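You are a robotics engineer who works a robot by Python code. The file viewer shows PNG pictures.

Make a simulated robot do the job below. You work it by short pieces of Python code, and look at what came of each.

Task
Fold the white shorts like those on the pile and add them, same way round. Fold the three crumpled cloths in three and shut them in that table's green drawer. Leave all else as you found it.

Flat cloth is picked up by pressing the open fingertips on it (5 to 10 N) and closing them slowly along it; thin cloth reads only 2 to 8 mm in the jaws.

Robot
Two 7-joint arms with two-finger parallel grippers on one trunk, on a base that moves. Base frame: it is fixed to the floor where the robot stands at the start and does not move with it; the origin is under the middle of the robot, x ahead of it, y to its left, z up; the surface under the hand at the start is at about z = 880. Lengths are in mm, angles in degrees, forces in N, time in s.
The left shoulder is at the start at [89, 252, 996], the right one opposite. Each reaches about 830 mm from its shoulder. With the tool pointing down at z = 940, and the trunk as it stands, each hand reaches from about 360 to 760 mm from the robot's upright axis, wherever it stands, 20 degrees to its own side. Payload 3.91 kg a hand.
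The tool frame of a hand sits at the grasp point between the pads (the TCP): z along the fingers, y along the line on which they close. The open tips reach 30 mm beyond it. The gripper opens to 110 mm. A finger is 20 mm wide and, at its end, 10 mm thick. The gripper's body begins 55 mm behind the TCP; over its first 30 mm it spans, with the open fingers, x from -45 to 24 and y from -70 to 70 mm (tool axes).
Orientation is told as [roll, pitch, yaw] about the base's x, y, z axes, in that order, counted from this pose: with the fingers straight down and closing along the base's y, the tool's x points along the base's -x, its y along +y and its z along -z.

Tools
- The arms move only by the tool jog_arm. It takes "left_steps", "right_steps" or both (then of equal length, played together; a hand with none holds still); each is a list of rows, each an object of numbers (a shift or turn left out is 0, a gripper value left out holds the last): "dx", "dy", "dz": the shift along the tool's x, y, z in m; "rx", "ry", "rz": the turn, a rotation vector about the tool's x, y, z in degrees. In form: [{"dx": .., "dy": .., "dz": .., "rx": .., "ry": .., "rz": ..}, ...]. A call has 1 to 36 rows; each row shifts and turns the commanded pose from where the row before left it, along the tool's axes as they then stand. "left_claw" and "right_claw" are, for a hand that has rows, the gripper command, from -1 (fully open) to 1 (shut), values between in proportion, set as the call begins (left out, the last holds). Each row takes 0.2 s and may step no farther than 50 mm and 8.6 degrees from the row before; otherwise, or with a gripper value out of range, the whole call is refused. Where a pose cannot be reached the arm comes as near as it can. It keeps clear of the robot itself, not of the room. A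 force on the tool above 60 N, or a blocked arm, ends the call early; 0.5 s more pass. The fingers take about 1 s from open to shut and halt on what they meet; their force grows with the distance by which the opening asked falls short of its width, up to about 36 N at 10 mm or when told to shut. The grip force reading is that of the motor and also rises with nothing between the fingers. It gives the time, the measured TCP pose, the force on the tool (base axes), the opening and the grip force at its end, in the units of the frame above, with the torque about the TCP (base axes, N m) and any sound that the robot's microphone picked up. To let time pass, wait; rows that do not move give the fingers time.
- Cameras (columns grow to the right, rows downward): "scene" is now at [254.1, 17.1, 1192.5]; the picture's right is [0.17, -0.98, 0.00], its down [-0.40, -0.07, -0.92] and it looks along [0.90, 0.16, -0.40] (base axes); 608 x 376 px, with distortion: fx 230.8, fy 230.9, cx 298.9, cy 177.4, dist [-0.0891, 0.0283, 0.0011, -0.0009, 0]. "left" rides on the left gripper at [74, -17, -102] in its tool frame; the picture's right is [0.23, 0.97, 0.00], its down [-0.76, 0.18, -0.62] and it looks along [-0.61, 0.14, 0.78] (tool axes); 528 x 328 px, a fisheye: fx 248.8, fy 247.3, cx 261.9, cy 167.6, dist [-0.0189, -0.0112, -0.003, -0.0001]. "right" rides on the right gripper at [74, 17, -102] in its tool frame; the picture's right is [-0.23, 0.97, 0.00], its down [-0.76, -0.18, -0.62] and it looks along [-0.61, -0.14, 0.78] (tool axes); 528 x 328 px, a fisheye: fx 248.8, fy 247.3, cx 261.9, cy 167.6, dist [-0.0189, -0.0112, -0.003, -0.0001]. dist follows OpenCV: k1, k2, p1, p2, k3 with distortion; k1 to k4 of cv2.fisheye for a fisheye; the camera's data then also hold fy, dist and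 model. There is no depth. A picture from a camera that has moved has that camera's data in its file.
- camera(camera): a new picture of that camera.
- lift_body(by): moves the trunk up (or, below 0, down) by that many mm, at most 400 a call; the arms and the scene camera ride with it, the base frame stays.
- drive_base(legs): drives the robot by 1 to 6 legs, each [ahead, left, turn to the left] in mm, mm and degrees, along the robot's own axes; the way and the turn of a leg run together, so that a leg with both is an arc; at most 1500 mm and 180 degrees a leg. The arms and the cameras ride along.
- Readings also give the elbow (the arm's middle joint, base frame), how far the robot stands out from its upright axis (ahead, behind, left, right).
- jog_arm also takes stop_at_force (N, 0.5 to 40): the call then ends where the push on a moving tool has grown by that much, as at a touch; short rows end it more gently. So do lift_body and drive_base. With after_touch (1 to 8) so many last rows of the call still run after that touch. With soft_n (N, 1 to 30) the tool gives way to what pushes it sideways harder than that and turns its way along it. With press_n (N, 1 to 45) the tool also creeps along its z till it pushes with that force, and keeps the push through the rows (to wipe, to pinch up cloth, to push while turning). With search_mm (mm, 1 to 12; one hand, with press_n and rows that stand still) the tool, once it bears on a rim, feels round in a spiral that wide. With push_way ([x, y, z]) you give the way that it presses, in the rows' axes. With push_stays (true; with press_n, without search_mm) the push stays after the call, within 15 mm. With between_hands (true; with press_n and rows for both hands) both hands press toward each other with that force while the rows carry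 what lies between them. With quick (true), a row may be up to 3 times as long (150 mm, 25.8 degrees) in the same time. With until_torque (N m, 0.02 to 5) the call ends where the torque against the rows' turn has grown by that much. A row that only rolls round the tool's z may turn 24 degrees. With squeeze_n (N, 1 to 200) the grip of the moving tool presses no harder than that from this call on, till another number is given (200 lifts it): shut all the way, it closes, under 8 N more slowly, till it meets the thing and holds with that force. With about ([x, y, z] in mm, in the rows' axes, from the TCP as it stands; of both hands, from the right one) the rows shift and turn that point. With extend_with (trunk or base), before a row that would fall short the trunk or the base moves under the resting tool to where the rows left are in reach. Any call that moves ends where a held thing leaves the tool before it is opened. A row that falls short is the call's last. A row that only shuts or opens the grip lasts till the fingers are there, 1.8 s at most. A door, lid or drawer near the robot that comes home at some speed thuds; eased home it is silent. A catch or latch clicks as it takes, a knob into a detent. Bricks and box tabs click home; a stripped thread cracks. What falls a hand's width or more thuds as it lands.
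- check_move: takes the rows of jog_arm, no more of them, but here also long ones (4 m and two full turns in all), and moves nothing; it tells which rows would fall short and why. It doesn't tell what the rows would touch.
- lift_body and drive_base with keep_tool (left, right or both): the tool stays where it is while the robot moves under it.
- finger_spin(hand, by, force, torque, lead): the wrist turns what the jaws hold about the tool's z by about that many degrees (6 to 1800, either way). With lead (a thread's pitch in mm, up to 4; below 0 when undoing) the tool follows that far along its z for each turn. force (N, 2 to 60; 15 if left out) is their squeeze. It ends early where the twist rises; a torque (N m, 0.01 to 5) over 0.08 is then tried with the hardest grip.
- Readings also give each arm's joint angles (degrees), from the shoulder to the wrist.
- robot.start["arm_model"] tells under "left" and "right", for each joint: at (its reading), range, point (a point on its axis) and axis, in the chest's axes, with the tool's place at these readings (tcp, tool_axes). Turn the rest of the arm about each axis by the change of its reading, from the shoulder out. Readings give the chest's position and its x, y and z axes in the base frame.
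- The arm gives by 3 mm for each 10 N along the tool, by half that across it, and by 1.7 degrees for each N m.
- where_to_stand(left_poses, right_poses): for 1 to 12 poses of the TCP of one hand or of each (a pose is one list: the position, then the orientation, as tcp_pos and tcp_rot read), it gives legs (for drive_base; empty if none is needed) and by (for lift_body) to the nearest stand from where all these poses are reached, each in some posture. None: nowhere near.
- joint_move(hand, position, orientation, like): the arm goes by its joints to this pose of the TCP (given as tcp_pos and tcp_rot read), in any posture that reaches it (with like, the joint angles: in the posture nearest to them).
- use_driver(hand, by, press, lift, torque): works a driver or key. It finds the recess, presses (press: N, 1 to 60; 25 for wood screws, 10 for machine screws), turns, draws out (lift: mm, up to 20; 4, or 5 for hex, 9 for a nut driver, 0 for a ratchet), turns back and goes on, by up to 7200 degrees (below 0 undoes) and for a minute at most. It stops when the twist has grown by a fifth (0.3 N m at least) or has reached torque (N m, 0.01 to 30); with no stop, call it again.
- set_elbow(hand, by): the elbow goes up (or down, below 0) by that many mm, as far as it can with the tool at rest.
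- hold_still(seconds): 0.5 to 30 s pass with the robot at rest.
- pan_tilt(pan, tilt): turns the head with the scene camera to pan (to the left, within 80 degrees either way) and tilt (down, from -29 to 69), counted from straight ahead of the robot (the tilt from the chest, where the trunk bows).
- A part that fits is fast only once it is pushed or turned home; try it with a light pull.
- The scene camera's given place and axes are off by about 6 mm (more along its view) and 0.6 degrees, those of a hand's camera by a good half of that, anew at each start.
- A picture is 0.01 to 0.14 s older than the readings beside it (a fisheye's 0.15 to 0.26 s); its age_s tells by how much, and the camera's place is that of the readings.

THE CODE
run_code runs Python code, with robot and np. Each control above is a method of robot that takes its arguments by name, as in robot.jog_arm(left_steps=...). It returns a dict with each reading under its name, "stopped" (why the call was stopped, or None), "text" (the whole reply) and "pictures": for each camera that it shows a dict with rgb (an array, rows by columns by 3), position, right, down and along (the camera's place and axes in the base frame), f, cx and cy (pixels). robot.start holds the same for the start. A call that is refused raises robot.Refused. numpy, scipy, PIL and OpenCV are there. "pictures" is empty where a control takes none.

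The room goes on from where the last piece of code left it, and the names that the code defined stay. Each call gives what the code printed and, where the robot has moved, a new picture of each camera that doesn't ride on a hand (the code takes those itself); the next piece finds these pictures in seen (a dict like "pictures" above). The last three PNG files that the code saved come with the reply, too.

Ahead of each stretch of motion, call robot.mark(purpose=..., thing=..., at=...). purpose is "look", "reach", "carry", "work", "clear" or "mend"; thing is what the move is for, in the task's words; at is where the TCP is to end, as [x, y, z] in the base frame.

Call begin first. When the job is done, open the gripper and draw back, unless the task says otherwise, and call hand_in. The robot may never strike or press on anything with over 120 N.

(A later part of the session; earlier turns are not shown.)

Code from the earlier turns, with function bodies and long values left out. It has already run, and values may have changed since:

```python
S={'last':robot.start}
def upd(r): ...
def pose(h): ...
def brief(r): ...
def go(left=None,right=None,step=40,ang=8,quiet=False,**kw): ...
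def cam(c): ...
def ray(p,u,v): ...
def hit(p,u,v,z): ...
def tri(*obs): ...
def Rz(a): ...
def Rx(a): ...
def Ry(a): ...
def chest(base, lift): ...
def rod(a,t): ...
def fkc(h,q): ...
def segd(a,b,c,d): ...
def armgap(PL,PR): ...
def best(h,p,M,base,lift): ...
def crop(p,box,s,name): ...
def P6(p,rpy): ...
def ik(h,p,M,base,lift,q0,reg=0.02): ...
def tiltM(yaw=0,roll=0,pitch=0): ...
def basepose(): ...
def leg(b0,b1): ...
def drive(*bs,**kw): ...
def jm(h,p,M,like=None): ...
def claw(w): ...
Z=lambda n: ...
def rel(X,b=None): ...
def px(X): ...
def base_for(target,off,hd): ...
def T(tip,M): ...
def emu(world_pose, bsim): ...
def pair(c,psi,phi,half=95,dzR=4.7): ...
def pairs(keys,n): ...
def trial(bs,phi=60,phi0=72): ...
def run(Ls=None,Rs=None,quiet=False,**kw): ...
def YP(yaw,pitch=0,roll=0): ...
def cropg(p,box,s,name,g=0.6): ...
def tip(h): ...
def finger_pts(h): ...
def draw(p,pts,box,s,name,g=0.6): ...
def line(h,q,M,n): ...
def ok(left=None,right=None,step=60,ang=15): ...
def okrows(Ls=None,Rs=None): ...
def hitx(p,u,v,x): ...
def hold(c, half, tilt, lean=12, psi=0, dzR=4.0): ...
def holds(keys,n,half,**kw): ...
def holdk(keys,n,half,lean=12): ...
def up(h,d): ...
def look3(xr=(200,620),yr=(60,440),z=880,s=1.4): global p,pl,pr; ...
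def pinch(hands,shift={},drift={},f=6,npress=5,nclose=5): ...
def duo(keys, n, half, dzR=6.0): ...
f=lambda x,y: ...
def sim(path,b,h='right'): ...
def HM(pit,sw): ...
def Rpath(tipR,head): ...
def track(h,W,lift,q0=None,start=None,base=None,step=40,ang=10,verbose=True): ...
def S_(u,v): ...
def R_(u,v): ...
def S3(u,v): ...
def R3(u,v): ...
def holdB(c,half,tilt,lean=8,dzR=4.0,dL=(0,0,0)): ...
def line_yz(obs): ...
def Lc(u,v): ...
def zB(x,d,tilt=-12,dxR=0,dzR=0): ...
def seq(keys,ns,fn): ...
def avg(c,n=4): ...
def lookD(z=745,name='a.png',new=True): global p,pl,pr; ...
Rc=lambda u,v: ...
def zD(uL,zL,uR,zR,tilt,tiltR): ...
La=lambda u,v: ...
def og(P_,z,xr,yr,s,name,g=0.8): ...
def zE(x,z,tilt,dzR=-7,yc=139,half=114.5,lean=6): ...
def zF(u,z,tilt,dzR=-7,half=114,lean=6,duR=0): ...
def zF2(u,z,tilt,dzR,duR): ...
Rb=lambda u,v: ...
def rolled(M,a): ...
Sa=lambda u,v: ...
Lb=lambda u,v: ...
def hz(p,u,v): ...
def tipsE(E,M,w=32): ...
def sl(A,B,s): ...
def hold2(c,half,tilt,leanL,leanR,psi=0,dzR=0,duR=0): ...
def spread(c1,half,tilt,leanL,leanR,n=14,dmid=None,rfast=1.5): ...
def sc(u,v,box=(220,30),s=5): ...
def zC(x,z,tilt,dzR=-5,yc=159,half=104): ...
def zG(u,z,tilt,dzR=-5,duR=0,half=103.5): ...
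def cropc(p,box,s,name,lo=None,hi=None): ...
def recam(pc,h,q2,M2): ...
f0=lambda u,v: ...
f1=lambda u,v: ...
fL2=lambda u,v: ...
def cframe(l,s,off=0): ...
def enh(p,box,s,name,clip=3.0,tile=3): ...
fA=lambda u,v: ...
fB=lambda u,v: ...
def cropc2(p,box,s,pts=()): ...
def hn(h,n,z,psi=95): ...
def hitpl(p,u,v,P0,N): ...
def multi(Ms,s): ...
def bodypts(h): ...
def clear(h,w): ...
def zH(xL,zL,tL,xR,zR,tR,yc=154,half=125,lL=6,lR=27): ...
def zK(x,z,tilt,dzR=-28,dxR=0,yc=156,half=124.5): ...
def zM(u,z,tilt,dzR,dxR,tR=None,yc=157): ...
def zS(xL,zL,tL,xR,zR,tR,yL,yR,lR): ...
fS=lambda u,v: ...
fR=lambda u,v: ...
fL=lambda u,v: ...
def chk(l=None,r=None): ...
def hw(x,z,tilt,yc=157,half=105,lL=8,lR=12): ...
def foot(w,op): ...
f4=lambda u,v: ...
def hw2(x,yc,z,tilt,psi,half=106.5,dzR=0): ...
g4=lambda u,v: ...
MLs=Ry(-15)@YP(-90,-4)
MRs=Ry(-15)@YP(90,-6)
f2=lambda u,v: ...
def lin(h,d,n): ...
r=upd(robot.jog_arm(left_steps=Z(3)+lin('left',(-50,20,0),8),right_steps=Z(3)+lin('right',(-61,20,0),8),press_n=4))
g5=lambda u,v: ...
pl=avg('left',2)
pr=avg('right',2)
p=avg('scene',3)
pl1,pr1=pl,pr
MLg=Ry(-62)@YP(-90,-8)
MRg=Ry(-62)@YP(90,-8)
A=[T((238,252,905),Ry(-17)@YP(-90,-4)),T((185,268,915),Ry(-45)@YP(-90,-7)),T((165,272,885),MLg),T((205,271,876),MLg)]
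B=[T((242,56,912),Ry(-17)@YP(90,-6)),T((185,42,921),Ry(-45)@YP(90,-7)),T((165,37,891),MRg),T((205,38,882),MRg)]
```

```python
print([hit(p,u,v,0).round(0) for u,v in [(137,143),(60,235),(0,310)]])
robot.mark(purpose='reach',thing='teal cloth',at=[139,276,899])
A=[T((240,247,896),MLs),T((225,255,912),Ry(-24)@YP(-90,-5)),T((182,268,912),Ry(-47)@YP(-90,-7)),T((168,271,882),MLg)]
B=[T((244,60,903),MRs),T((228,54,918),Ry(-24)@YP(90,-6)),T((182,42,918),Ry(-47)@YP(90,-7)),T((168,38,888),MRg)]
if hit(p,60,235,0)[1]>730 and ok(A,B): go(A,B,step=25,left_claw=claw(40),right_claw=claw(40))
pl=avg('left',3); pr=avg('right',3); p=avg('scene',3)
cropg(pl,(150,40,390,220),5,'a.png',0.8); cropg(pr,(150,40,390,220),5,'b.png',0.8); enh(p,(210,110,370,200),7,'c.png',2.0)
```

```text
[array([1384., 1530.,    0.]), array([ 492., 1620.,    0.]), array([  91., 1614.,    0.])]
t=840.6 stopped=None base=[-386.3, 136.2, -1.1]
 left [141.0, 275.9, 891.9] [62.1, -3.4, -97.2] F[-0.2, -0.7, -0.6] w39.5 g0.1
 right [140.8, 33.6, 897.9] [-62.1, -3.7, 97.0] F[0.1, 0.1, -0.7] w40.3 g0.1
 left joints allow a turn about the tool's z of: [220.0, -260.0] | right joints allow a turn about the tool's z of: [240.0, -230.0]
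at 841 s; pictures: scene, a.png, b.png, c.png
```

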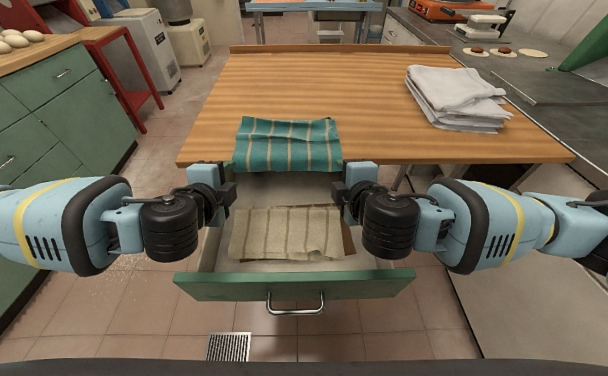

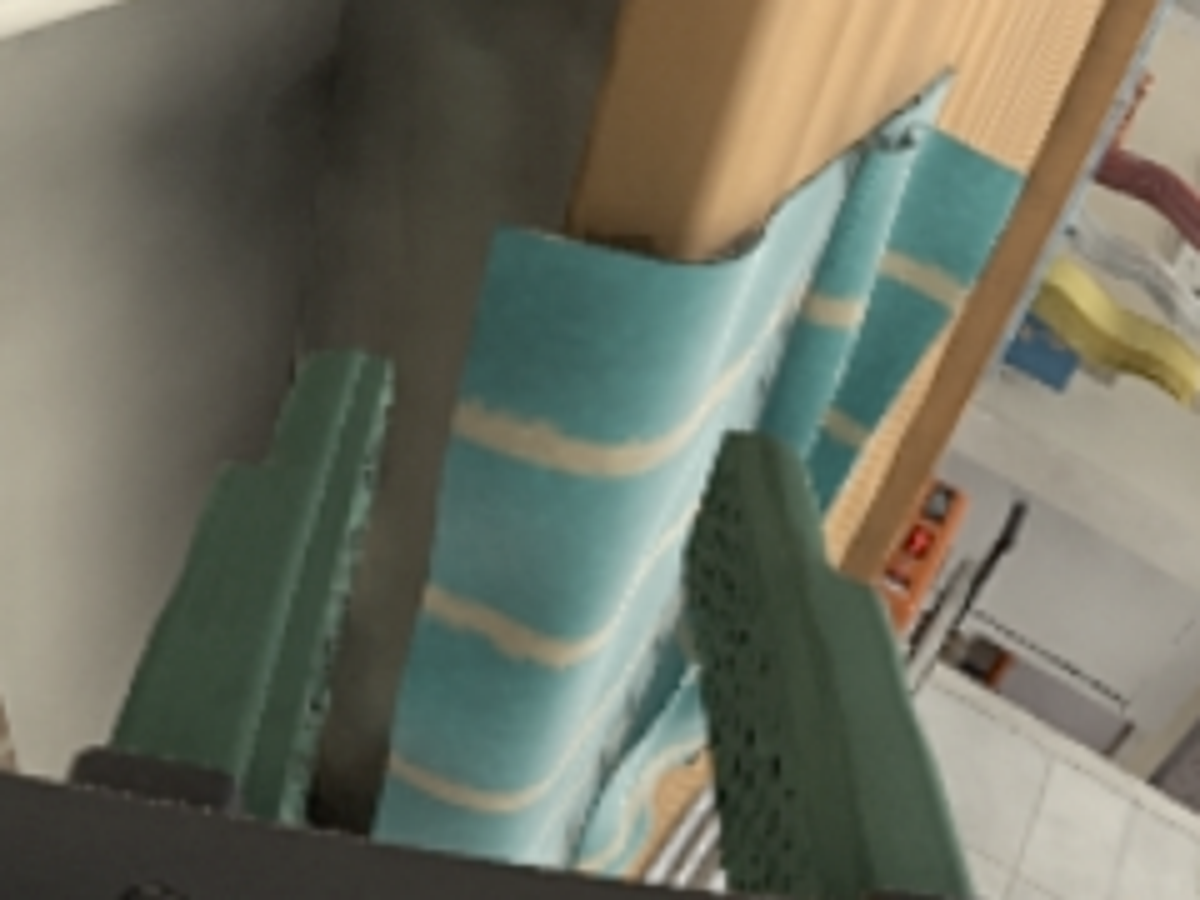

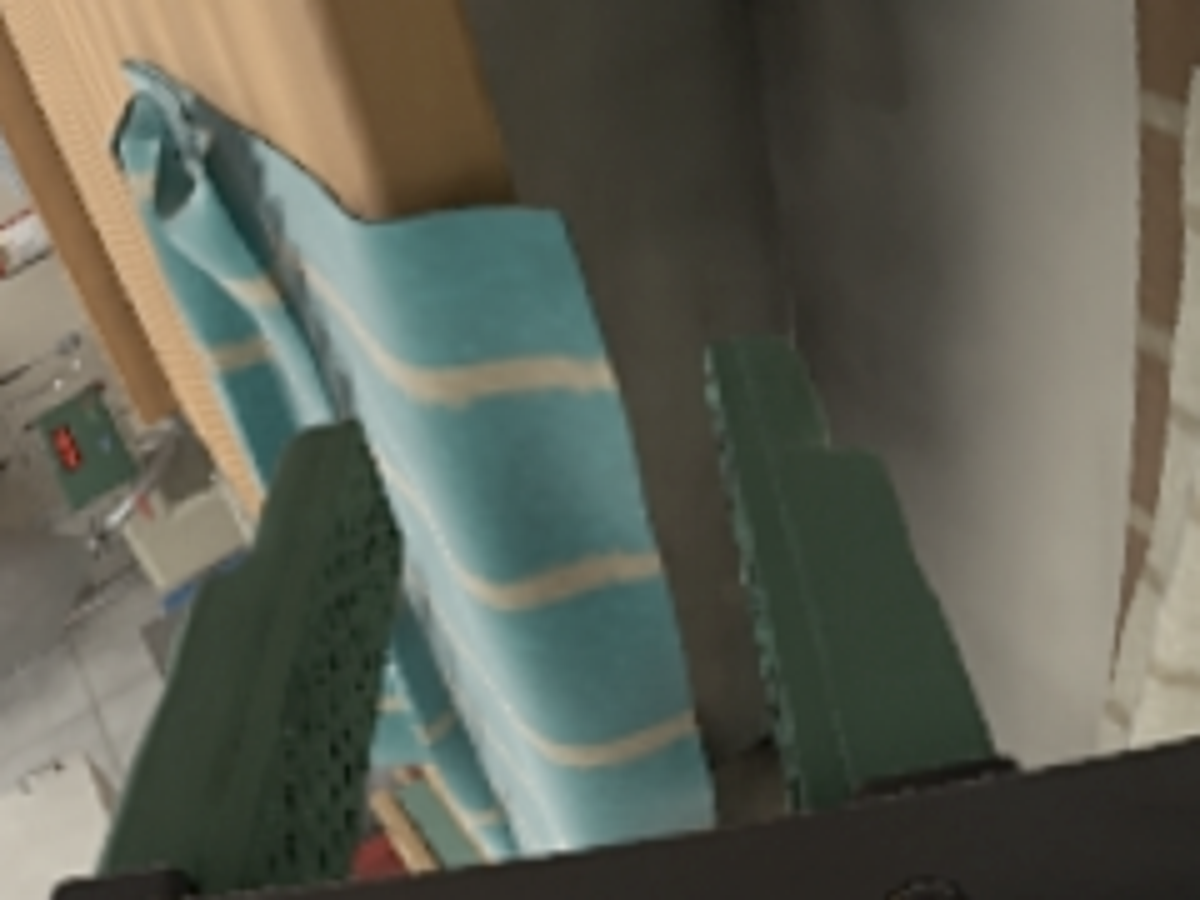

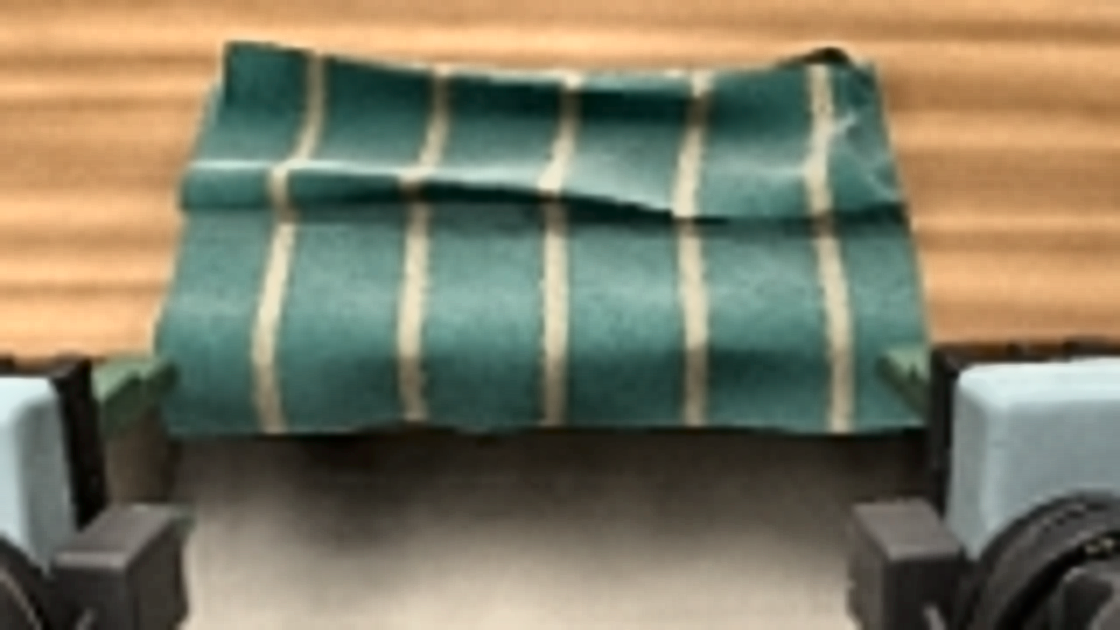

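```python
h5=lambda u,v:(150+u/5-.5,40+v/5-.5); g7=lambda u,v:(210+u/7-.5,110+v/7-.5)
Y=np.array([0,1.,0])
print('L',tri((pl,*h5(499,230)),(p,*g7(170,434))))
for y in (279,283):
    print(y,[hitpl(pl,*h5(u,v),np.array([0,y,0.]),Y).round(0)[[0,2]] for u,v in [(499,230),(580,240),(680,262),(735,255),(775,215),(830,165)]])
print('table front',hitx(pl,*h5(690,200),216).round(1),hitx(pl,*h5(572,200),216).round(1),hitx(pl,*h5(690,200),212).round(1),hitx(pl,*h5(572,200),212).round(1))
print('R',tri((pr,*h5(557,210)),(p,*g7(927,430))))
for y in (23,27):
    print(y,[hitpl(pr,*h5(u,v),np.array([0,y,0.]),Y).round(0)[[0,2]] for u,v in [(557,210),(480,206),(400,218),(360,218),(310,175),(240,125)]])
print('table front',hitx(pr,*h5(375,150),216).round(1),hitx(pr,*h5(503,150),216).round(1),hitx(pr,*h5(375,150),212).round(1),hitx(pr,*h5(503,150),212).round(1))
print(pl['position'],pr['position'])
print('s1 end L',tri((pl,*h5(457,420)),(p,*g7(272,432))),'s5 end R',tri((pr,*h5(612,372)),(p,*g7(840,432))))
# table's top edge from old and new hand pictures: plane intersections
def plane(p_,a,b):
    n=np.cross(ray(p_,*a),ray(p_,*b)); return n/np.linalg.norm(n),p_['position']
def edgexz(obs,y):
    A_=np.array([[n[0],n[2]] for n,c in obs]); b_=np.array([n@c-n[1]*y for n,c in obs]); return np.linalg.solve(A_,b_).round(1)
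a5=lambda u,v:(120+u/5-.5,20+v/5-.5); b5=lambda u,v:(230+u/5-.5,20+v/5-.5)
print('L top edge',edgexz([plane(pl1,a5(527,240),a5(567,10)),plane(pl,h5(690,230),h5(757,10))],290),'bottom edge',edgexz([plane(pl1,a5(497,240),a5(540,10)),plane(pl,h5(568,225),h5(620,10))],290))
print('R top edge',edgexz([plane(pr1,b5(350,235),b5(318,10)),plane(pr,h5(385,200),h5(322,10))],15),'bottom edge',edgexz([plane(pr1,b5(387,235),b5(348,10)),plane(pr,h5(515,195),h5(468,10))],15))
```

```text
L (array([202.73685094, 278.57497243, 848.86606927]), [np.float64(3.1), np.float64(3.1)])
279 [array([198., 848.]), array([205., 858.]), array([213., 871.]), array([223., 876.]), array([243., 875.]), array([277., 874.])]
283 [array([191., 851.]), array([198., 861.]), array([205., 873.]), array([215., 878.]), array([234., 877.]), array([266., 876.])]
table front [216.  287.5 868.5] [216.  279.1 850.3] [212.  289.4 869.8] [212.  281.2 852. ]
R (array([195.11269306,  23.47695543, 861.6705268 ]), [np.float64(2.9), np.float64(2.9)])
23 [array([199., 863.]), array([210., 869.]), array([218., 879.]), array([225., 883.]), array([251., 883.]), array([295., 883.])]
27 [array([206., 860.]), array([218., 867.]), array([227., 877.]), array([234., 881.]), array([261., 880.]), array([308., 881.])]
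table front [216.   10.2 879.9] [216.   18.7 861.3] [212.    8.6 881.1] [212.   16.9 862.8]
[ 53.8 363.4 920. ] [ 52.9 -53.7 925.1]
s1 end L (array([201.55623824, 243.46557808, 849.78100552]), [np.float64(3.4), np.float64(3.4)]) s5 end R (array([195.88138259,  52.7726644 , 859.84950698]), [np.float64(2.4), np.float64(2.4)])
L top edge [213.7 870.6] bottom edge [213.5 851.5]
R top edge [217.1 880.6] bottom edge [216.4 860.9]
at 841 s; pictures: none, as the robot has not moved
```

```python
pl2,pr2=pl,pr
TG=-70; MLg=Ry(TG)@YP(-90,-7); MRg=Ry(TG)@YP(90,-7)
nrm=np.array([np.cos(np.radians(TG)),0,-np.sin(np.radians(TG))])
def low(x,z,op=44,yL=271,yR=35,dR=(2,10)):
    return T(np.array([x,yL,z])+nrm*op/2,MLg),T(np.array([x+dR[0],yR,z+dR[1]])+nrm*op/2,MRg)
a_,b_=low(188,840)
print(nrm,clear('left',a_),clear('right',b_),clear('left',low(214,840)[0]))
track('left',[a_],92); track('right',[b_],92)
robot.mark(purpose='reach',thing='teal cloth',at=list(low(213,841)[0][0].round()))
if ok([a_],[b_]): go([a_],[b_],step=10,ang=3,left_claw=claw(44),right_claw=claw(44))
pl=avg('left',3); pr=avg('right',3); p=avg('scene',3)
cropg(pl,(150,40,390,220),5,'a.png',0.8); cropg(pr,(150,40,390,220),5,'b.png',0.8)
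```

```text
[0.34202014 0.         0.93969262] ('lw', 9) ('rw', 42) ('lw', 9)
[168. 275. 871.] err 0.0 [ 72.  42. -67. 125.  -9. -72. -15.] wrist [-10. 298. 935.] elbow [-117.  586.  903.]
[170.  31. 881.] err 0.0 [ 70.  31. -63. 121. -10. -74. -23.] wrist [ -8.   8. 945.] elbow [-118. -271.  872.]
t=841.9 stopped=None base=[-386.3, 136.3, -1.1]
 left [167.0, 274.4, 870.2] [70.0, -2.7, -96.7] F[-0.4, -0.9, -0.6] w43.5 g0.1
 right [169.1, 31.3, 880.3] [-69.9, -2.3, 96.5] F[-0.1, 0.2, -0.6] w44.3 g0.0
 left joints allow a turn about the tool's z of: [220.0, -260.0] | right joints allow a turn about the tool's z of: [240.0, -230.0]
at 842 s; pictures: scene, a.png, b.png
```

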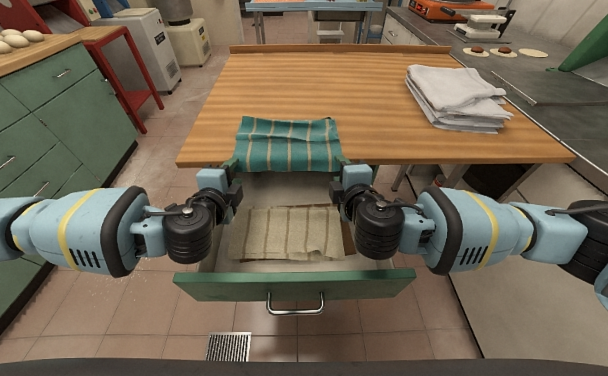

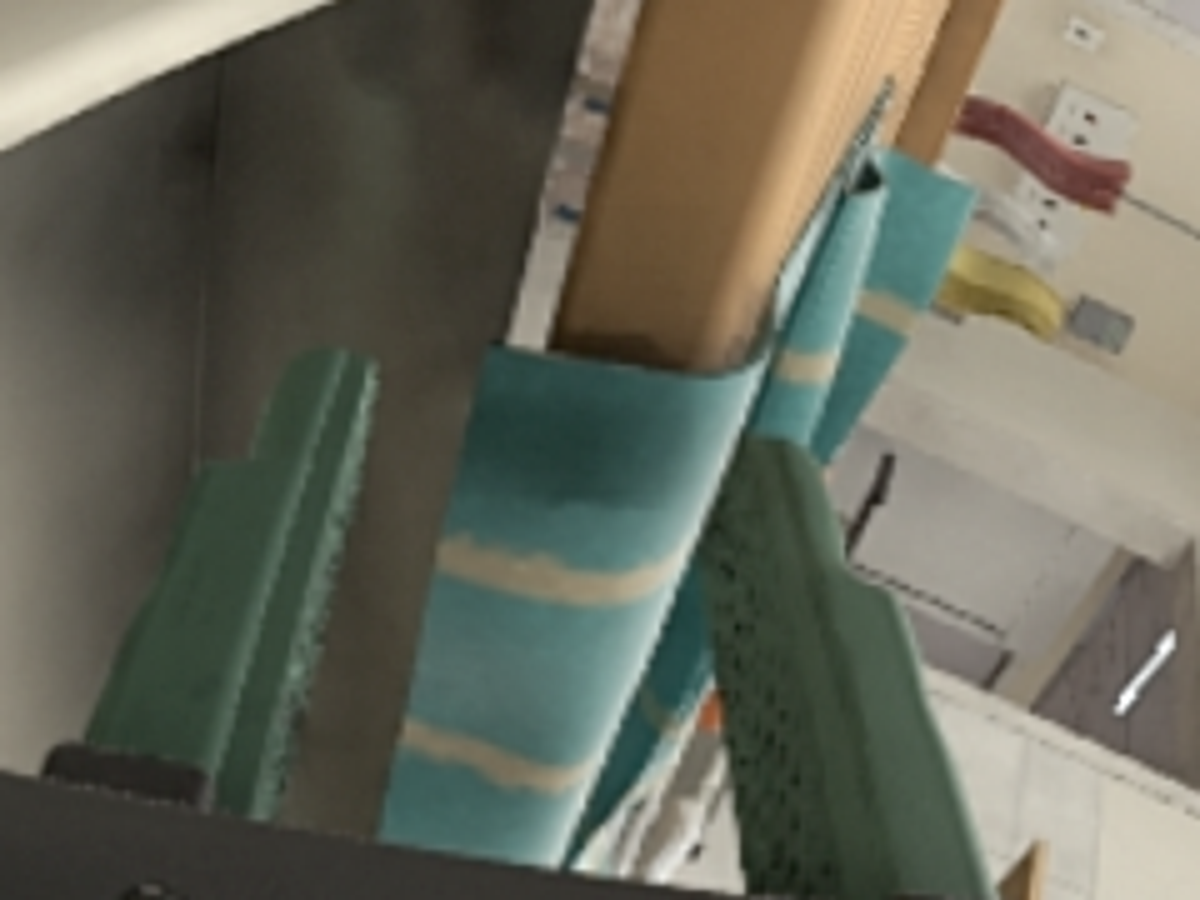

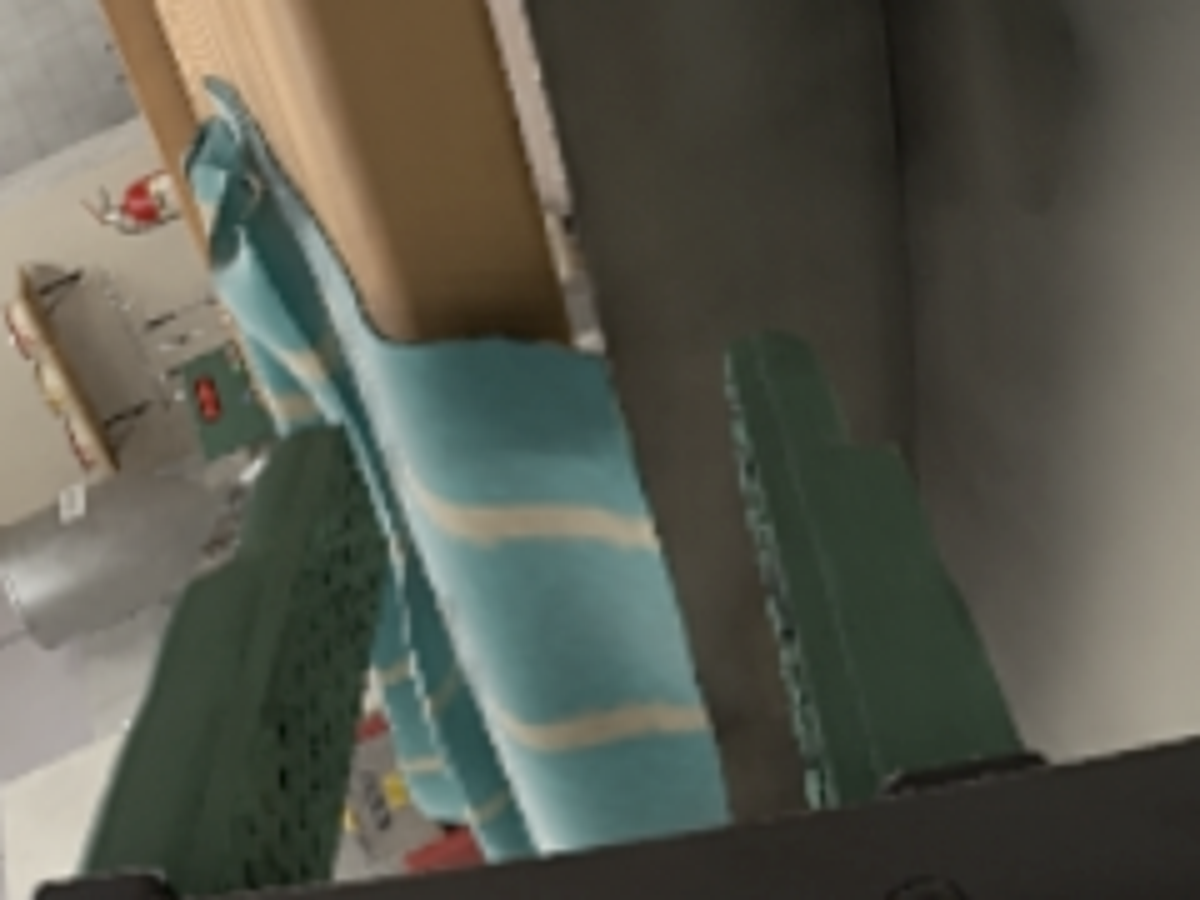

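```python
print('L',tri((pl,*h5(488,346)),(pl2,*h5(499,230))),tri((pl,*h5(438,555)),(pl2,*h5(455,420))))
print('R',tri((pr,*h5(607,357)),(pr2,*h5(557,210))),tri((pr,*h5(657,534)),(pr2,*h5(612,372))))
for h,q_ in (('left',pl),('right',pr)):
    t=tip(h); M=pose(h)[1]; w=S['last'][h+'_grip_width']
    pts=[t+M@[x,s*w/2,0] for s in (1,-1) for x in (10,-10)]
    print(h,np.round(pts,1).tolist())
    draw(q_,pts,(150,40,390,220),5,'a.png' if h=='left' else 'b.png',0.8)
for y in (281,284):
    print(y,[hitpl(pl,*h5(u,v),np.array([0,y,0.]),Y).round(0)[[0,2]] for u,v in [(488,346),(600,360),(700,376),(755,360),(775,310)]])
for y in (20,23):
    print(y,[hitpl(pr,*h5(u,v),np.array([0,y,0.]),Y).round(0)[[0,2]] for u,v in [(607,357),(500,338),(420,345),(382,335),(345,270)]])
```

```text
L (array([203.08438111, 276.15936467, 845.64933994]), [np.float64(0.1), np.float64(0.1)]) (array([202.69415378, 239.52829131, 845.48902049]), [np.float64(0.1), np.float64(0.1)])
R (array([198.81321061,  24.20720712, 861.7513132 ]), [np.float64(1.2), np.float64(1.2)]) (array([195.99331265,  51.48408038, 861.39351524]), [np.float64(0.7), np.float64(0.7)])
left [[203.6, 280.6, 879.9], [201.3, 260.8, 880.8], [188.6, 280.5, 839.1], [186.3, 260.6, 840.0]]
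right [[190.5, 24.9, 848.8], [188.3, 44.8, 849.6], [205.8, 25.0, 890.4], [203.6, 44.9, 891.2]]
281 [array([196., 848.]), array([203., 860.]), array([208., 872.]), array([218., 877.]), array([234., 876.])]
284 [array([191., 849.]), array([198., 861.]), array([203., 872.]), array([212., 877.]), array([228., 876.])]
20 [array([190., 863.]), array([203., 872.]), array([209., 880.]), array([216., 884.]), array([238., 883.])]
23 [array([195., 862.]), array([208., 871.]), array([215., 880.]), array([221., 883.]), array([245., 883.])]
at 842 s; pictures: a.png, b.png
```

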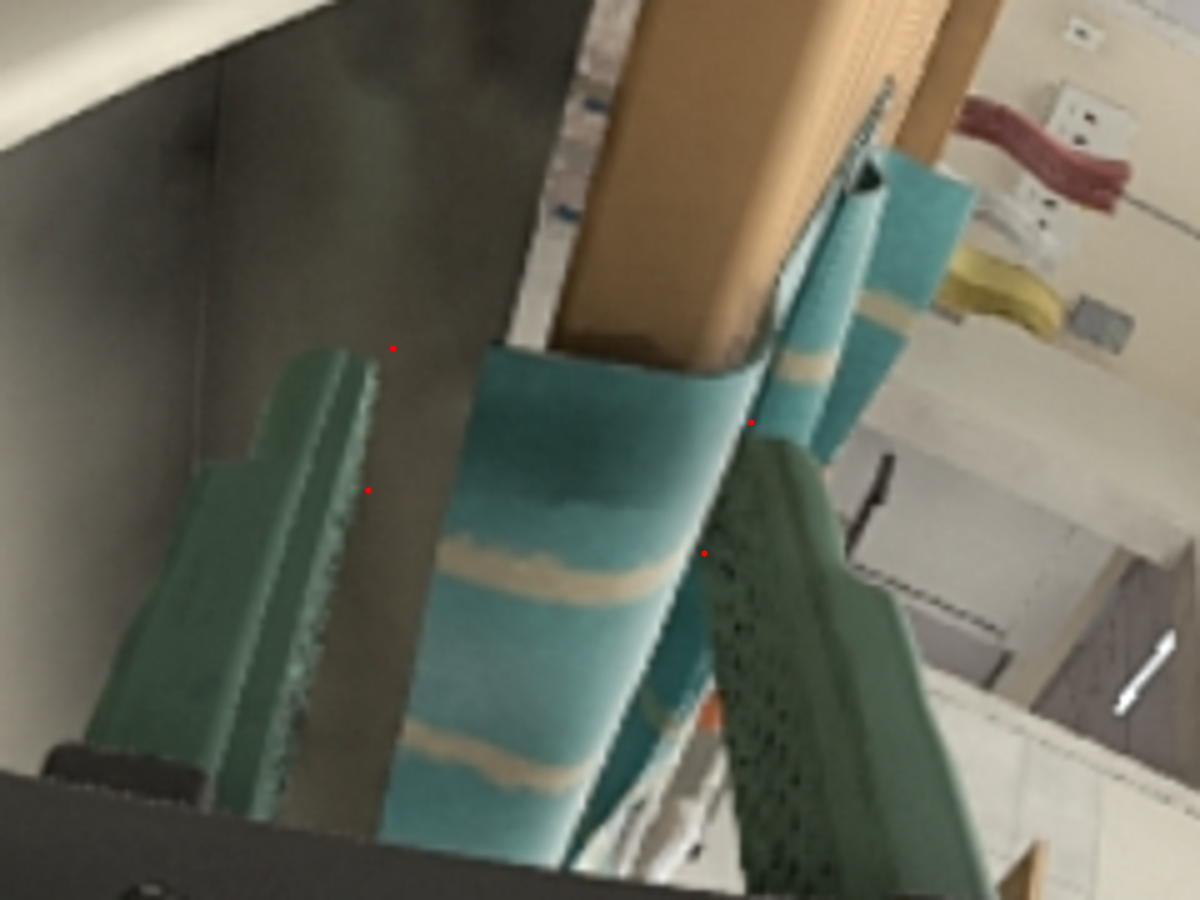

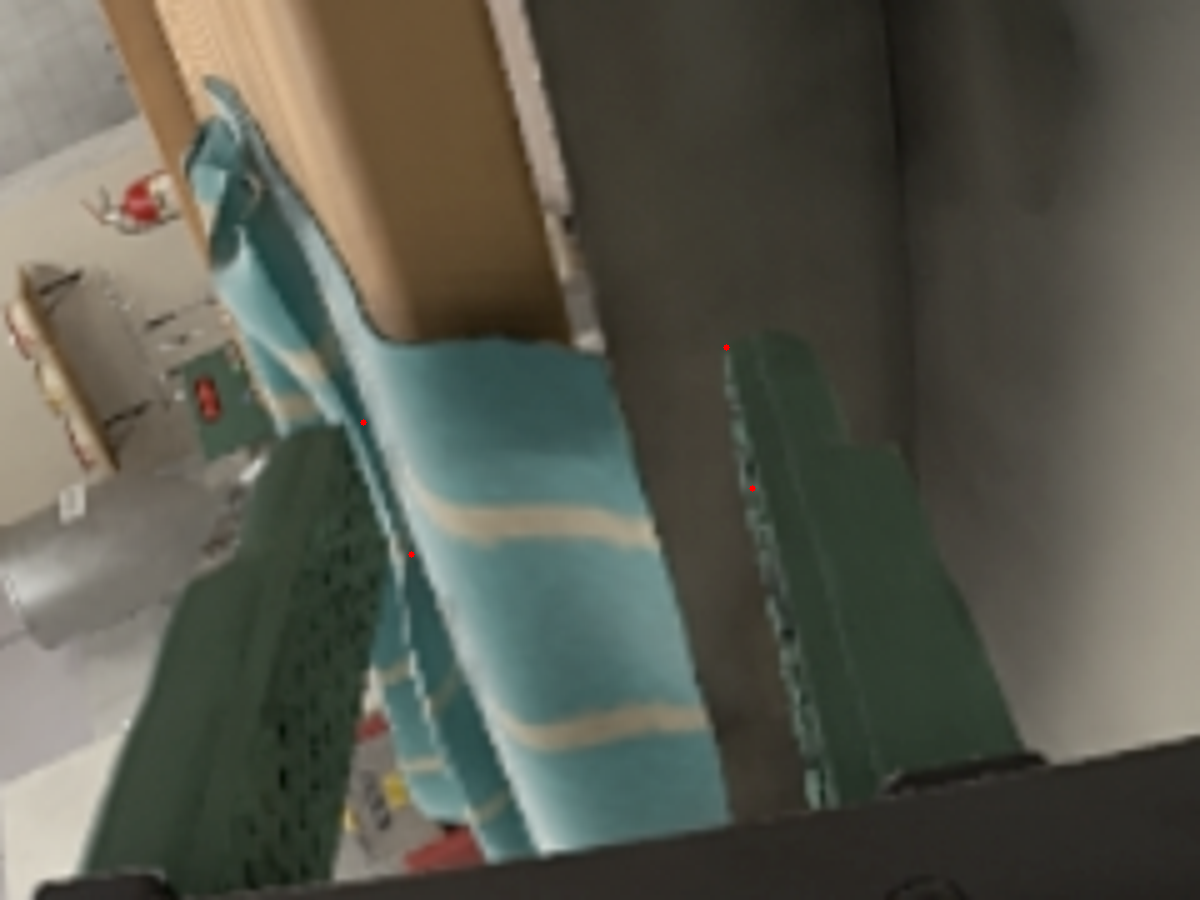

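```python
OP=53
def lo2(xl,zl,xr,zr,op=OP,yL=267,yR=35): return T(np.array([xl,yL,zl])+nrm*op/2,MLg),T(np.array([xr,yR,zr])+nrm*op/2,MRg)
W=[lo2(195,838,194,849),lo2(219,837.5,213.5,851),lo2(219.5,843,214.5,857)]
A=[w[0] for w in W]; B=[w[1] for w in W]
print([clear('left',w) for w in A])
if ok(A,B): go(A,B,step=9,left_claw=claw(OP),right_claw=claw(OP))
pl=avg('left',3); pr=avg('right',3)
cropg(pl,(150,40,390,220),5,'a.png',0.8); cropg(pr,(150,40,390,220),5,'b.png',0.8)
for h in ('left','right'): print(h,(tip(h)-nrm*S['last'][h+'_grip_width']/2).round(1))
```

```text
[('lw', 14), ('lw', 14), ('lw', 15)]
t=843.6 stopped=None base=[-386.3, 136.2, -1.1]
 left [201.5, 270.4, 877.8] [70.3, -2.1, -96.3] F[-0.3, -1.0, -0.7] w52.6 g0.0
 right [195.9, 32.2, 892.7] [-69.9, -2.3, 96.6] F[0.1, 0.5, -0.7] w53.4 g0.1
 left joints allow a turn about the tool's z of: [220.0, -260.0] | right joints allow a turn about the tool's z of: [240.0, -220.0]
left [220.5 266.9 843. ]
right [214.7  35.8 857.3]
at 844 s; pictures: scene, a.png, b.png
```

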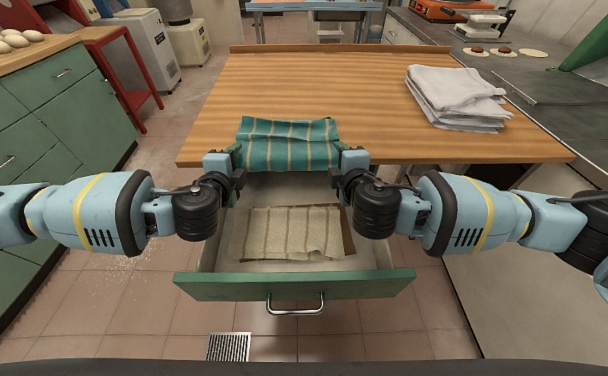

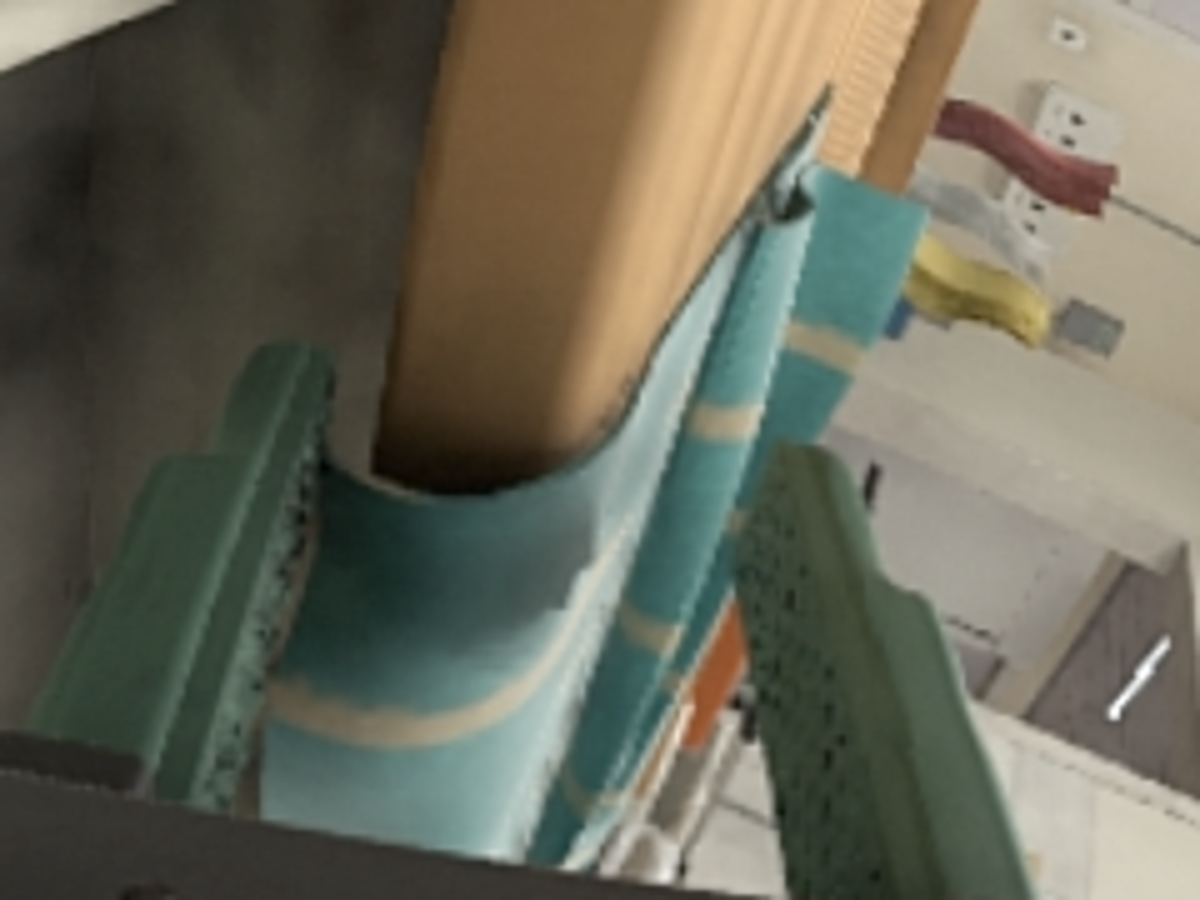

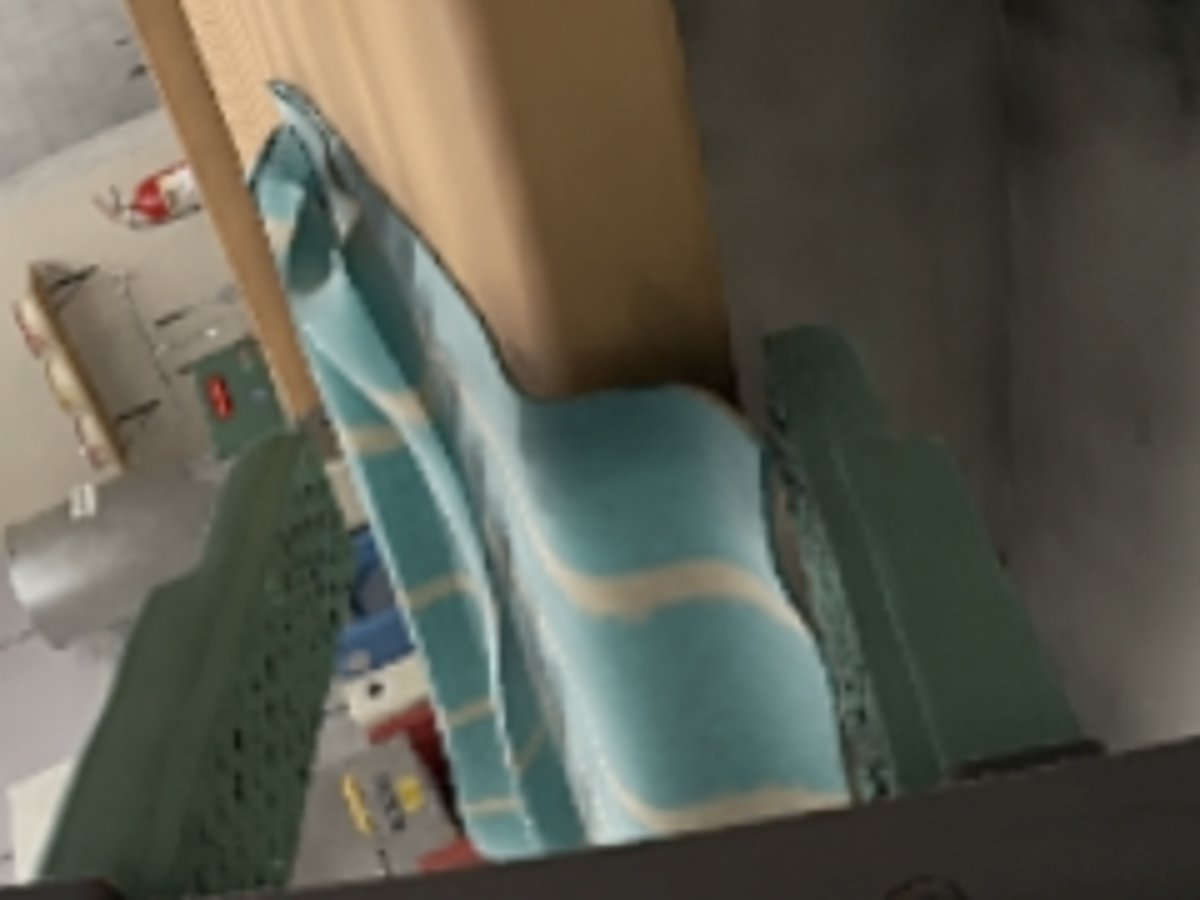

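```python
W=[lo2(216,844.5,213.5,859.5),lo2(211.5,847,212,863),lo2(208,851,210.5,867),lo2(205,856,209,871),lo2(202.5,863,208,875),lo2(201.5,869,207.5,879)]
run([w[0] for w in W],[w[1] for w in W])
pl=avg('left',3); pr=avg('right',3)
cropg(pl,(150,40,390,220),5,'a.png',0.8); cropg(pr,(150,40,390,220),5,'b.png',0.8)
for h in ('left','right'): print(h,(tip(h)-nrm*S['last'][h+'_grip_width']/2).round(1))
```

```text
t=845.6 stopped=None base=[-386.3, 136.2, -1.1]
 left [182.3, 270.8, 904.4] [70.4, -2.6, -96.3] F[-0.3, -0.9, -1.0] w52.6 g0.0
 right [188.5, 30.9, 913.8] [-70.5, -2.7, 96.6] F[0.1, 0.4, -0.6] w53.4 g0.1
 left joints allow a turn about the tool's z of: [220.0, -260.0] | right joints allow a turn about the tool's z of: [240.0, -220.0]
left [201.3 267.2 869.6]
right [207.4  34.6 878.7]
at 846 s; pictures: scene, a.png, b.png
```

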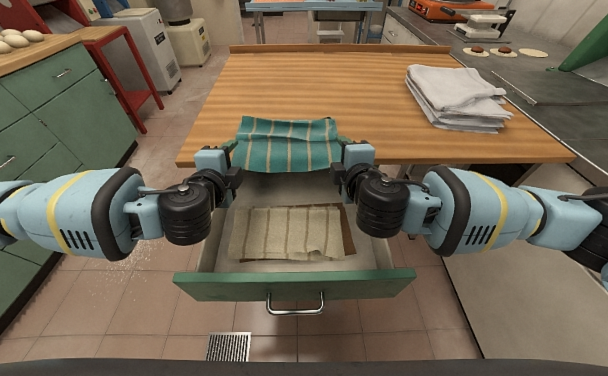

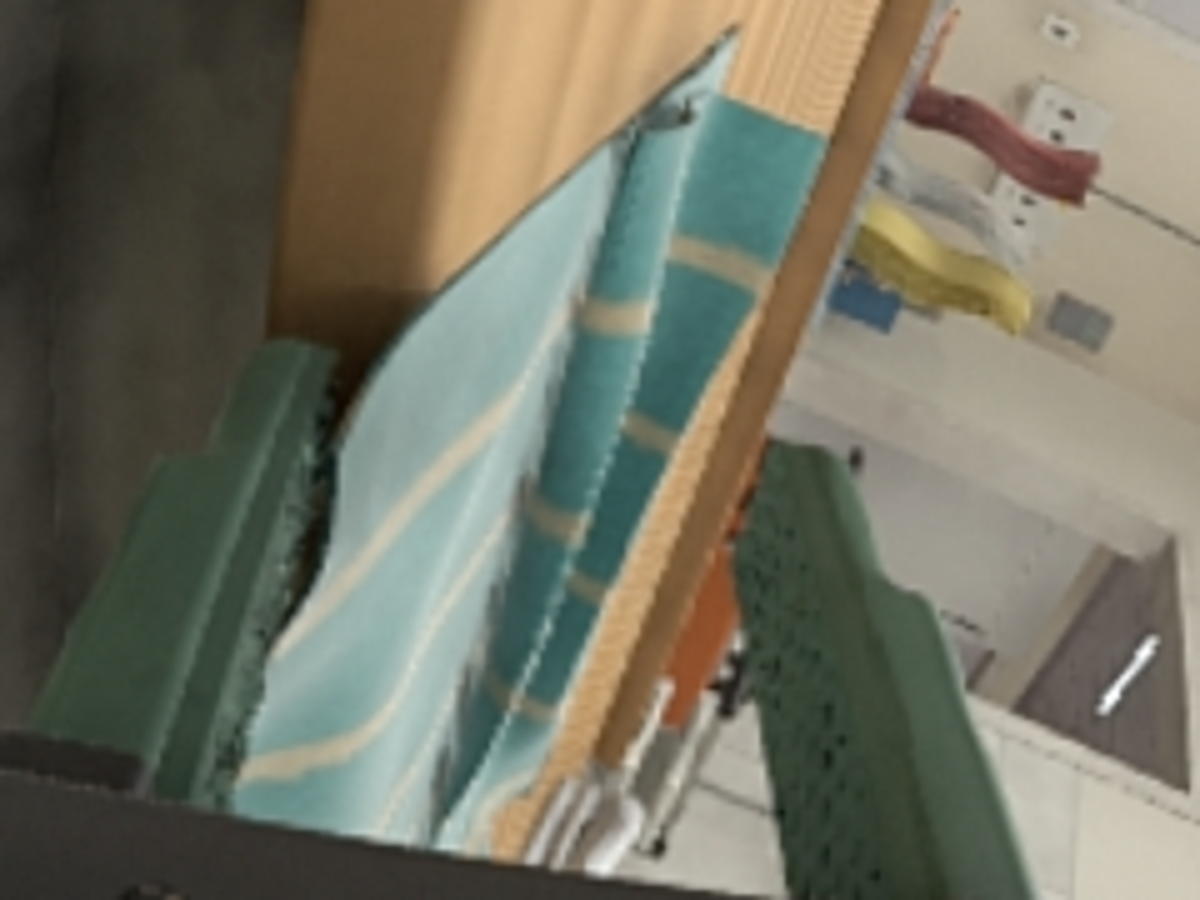

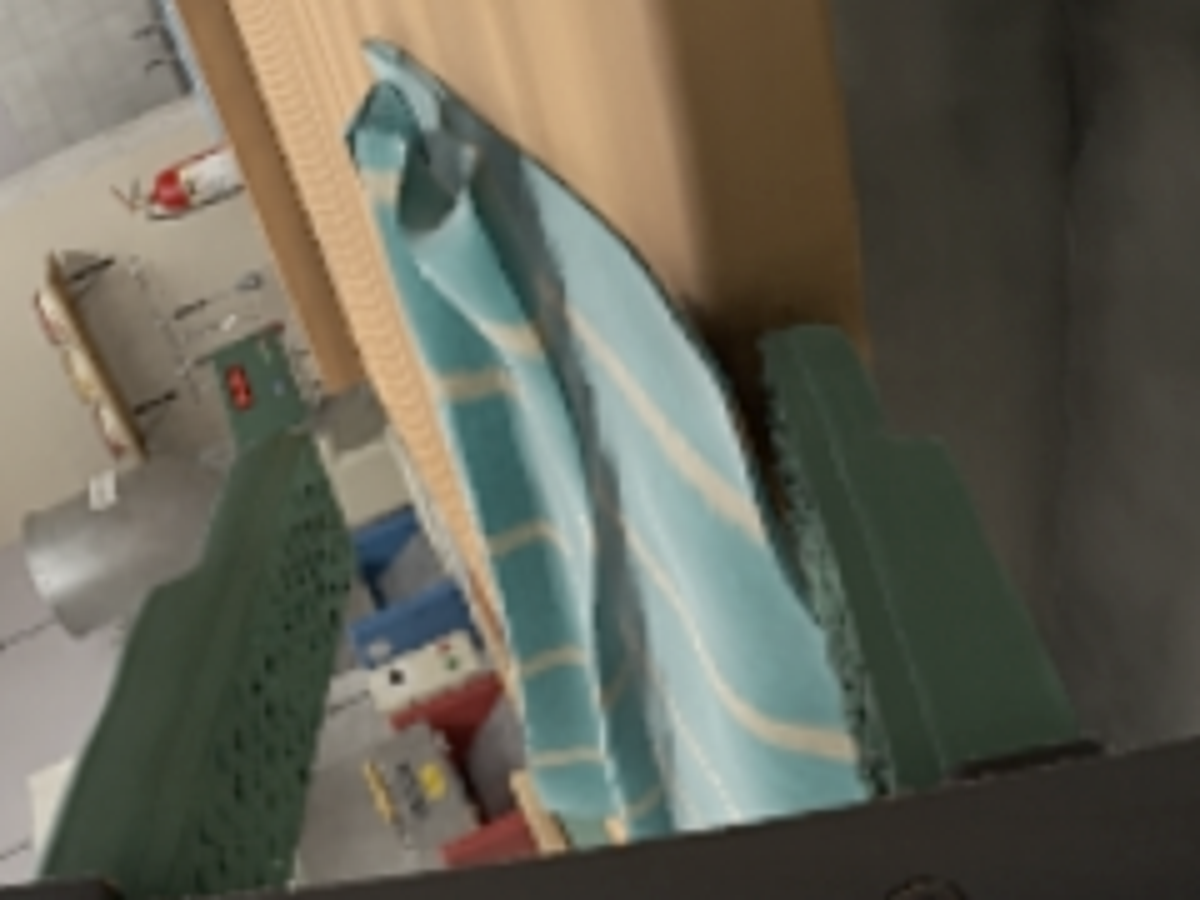

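```python
pl=avg('left',6); pr=avg('right',6)
def padgrid(h):
    t=tip(h); M=pose(h)[1]; w=S['last'][h+'_grip_width']; s=-1 if h=='left' else 1
    return [t+M@[x,s*w/2,-d] for x in (10,-10) for d in (0,10,20,30)]
draw(pl,padgrid('left'),(185,85,265,195),10,'a.png',0.8); draw(pr,padgrid('right'),(265,85,345,195),10,'b.png',0.8)
for y in (276,278,280): print('L',y,[hitpl(pl,*h5(u,v),np.array([0,y,0.]),Y).round(0)[[0,2]] for u,v in [(340,445),(370,375),(420,312)]])
for y in (22,24,26): print('R',y,[hitpl(pr,*h5(u,v),np.array([0,y,0.]),Y).round(0)[[0,2]] for u,v in [(745,460),(722,380),(680,310)]])
p=avg('scene',4); enh(p,(215,125,355,185),8,'c.png',2.0)
```

```text
L 276 [array([185., 877.]), array([199., 873.]), array([215., 871.])]
L 278 [array([183., 878.]), array([196., 874.]), array([212., 873.])]
L 280 [array([181., 879.]), array([194., 875.]), array([209., 874.])]
R 22 [array([188., 892.]), array([202., 887.]), array([218., 884.])]
R 24 [array([190., 891.]), array([204., 886.]), array([221., 883.])]
R 26 [array([192., 890.]), array([207., 885.]), array([225., 882.])]
at 846 s; pictures: a.png, b.png, c.png
```

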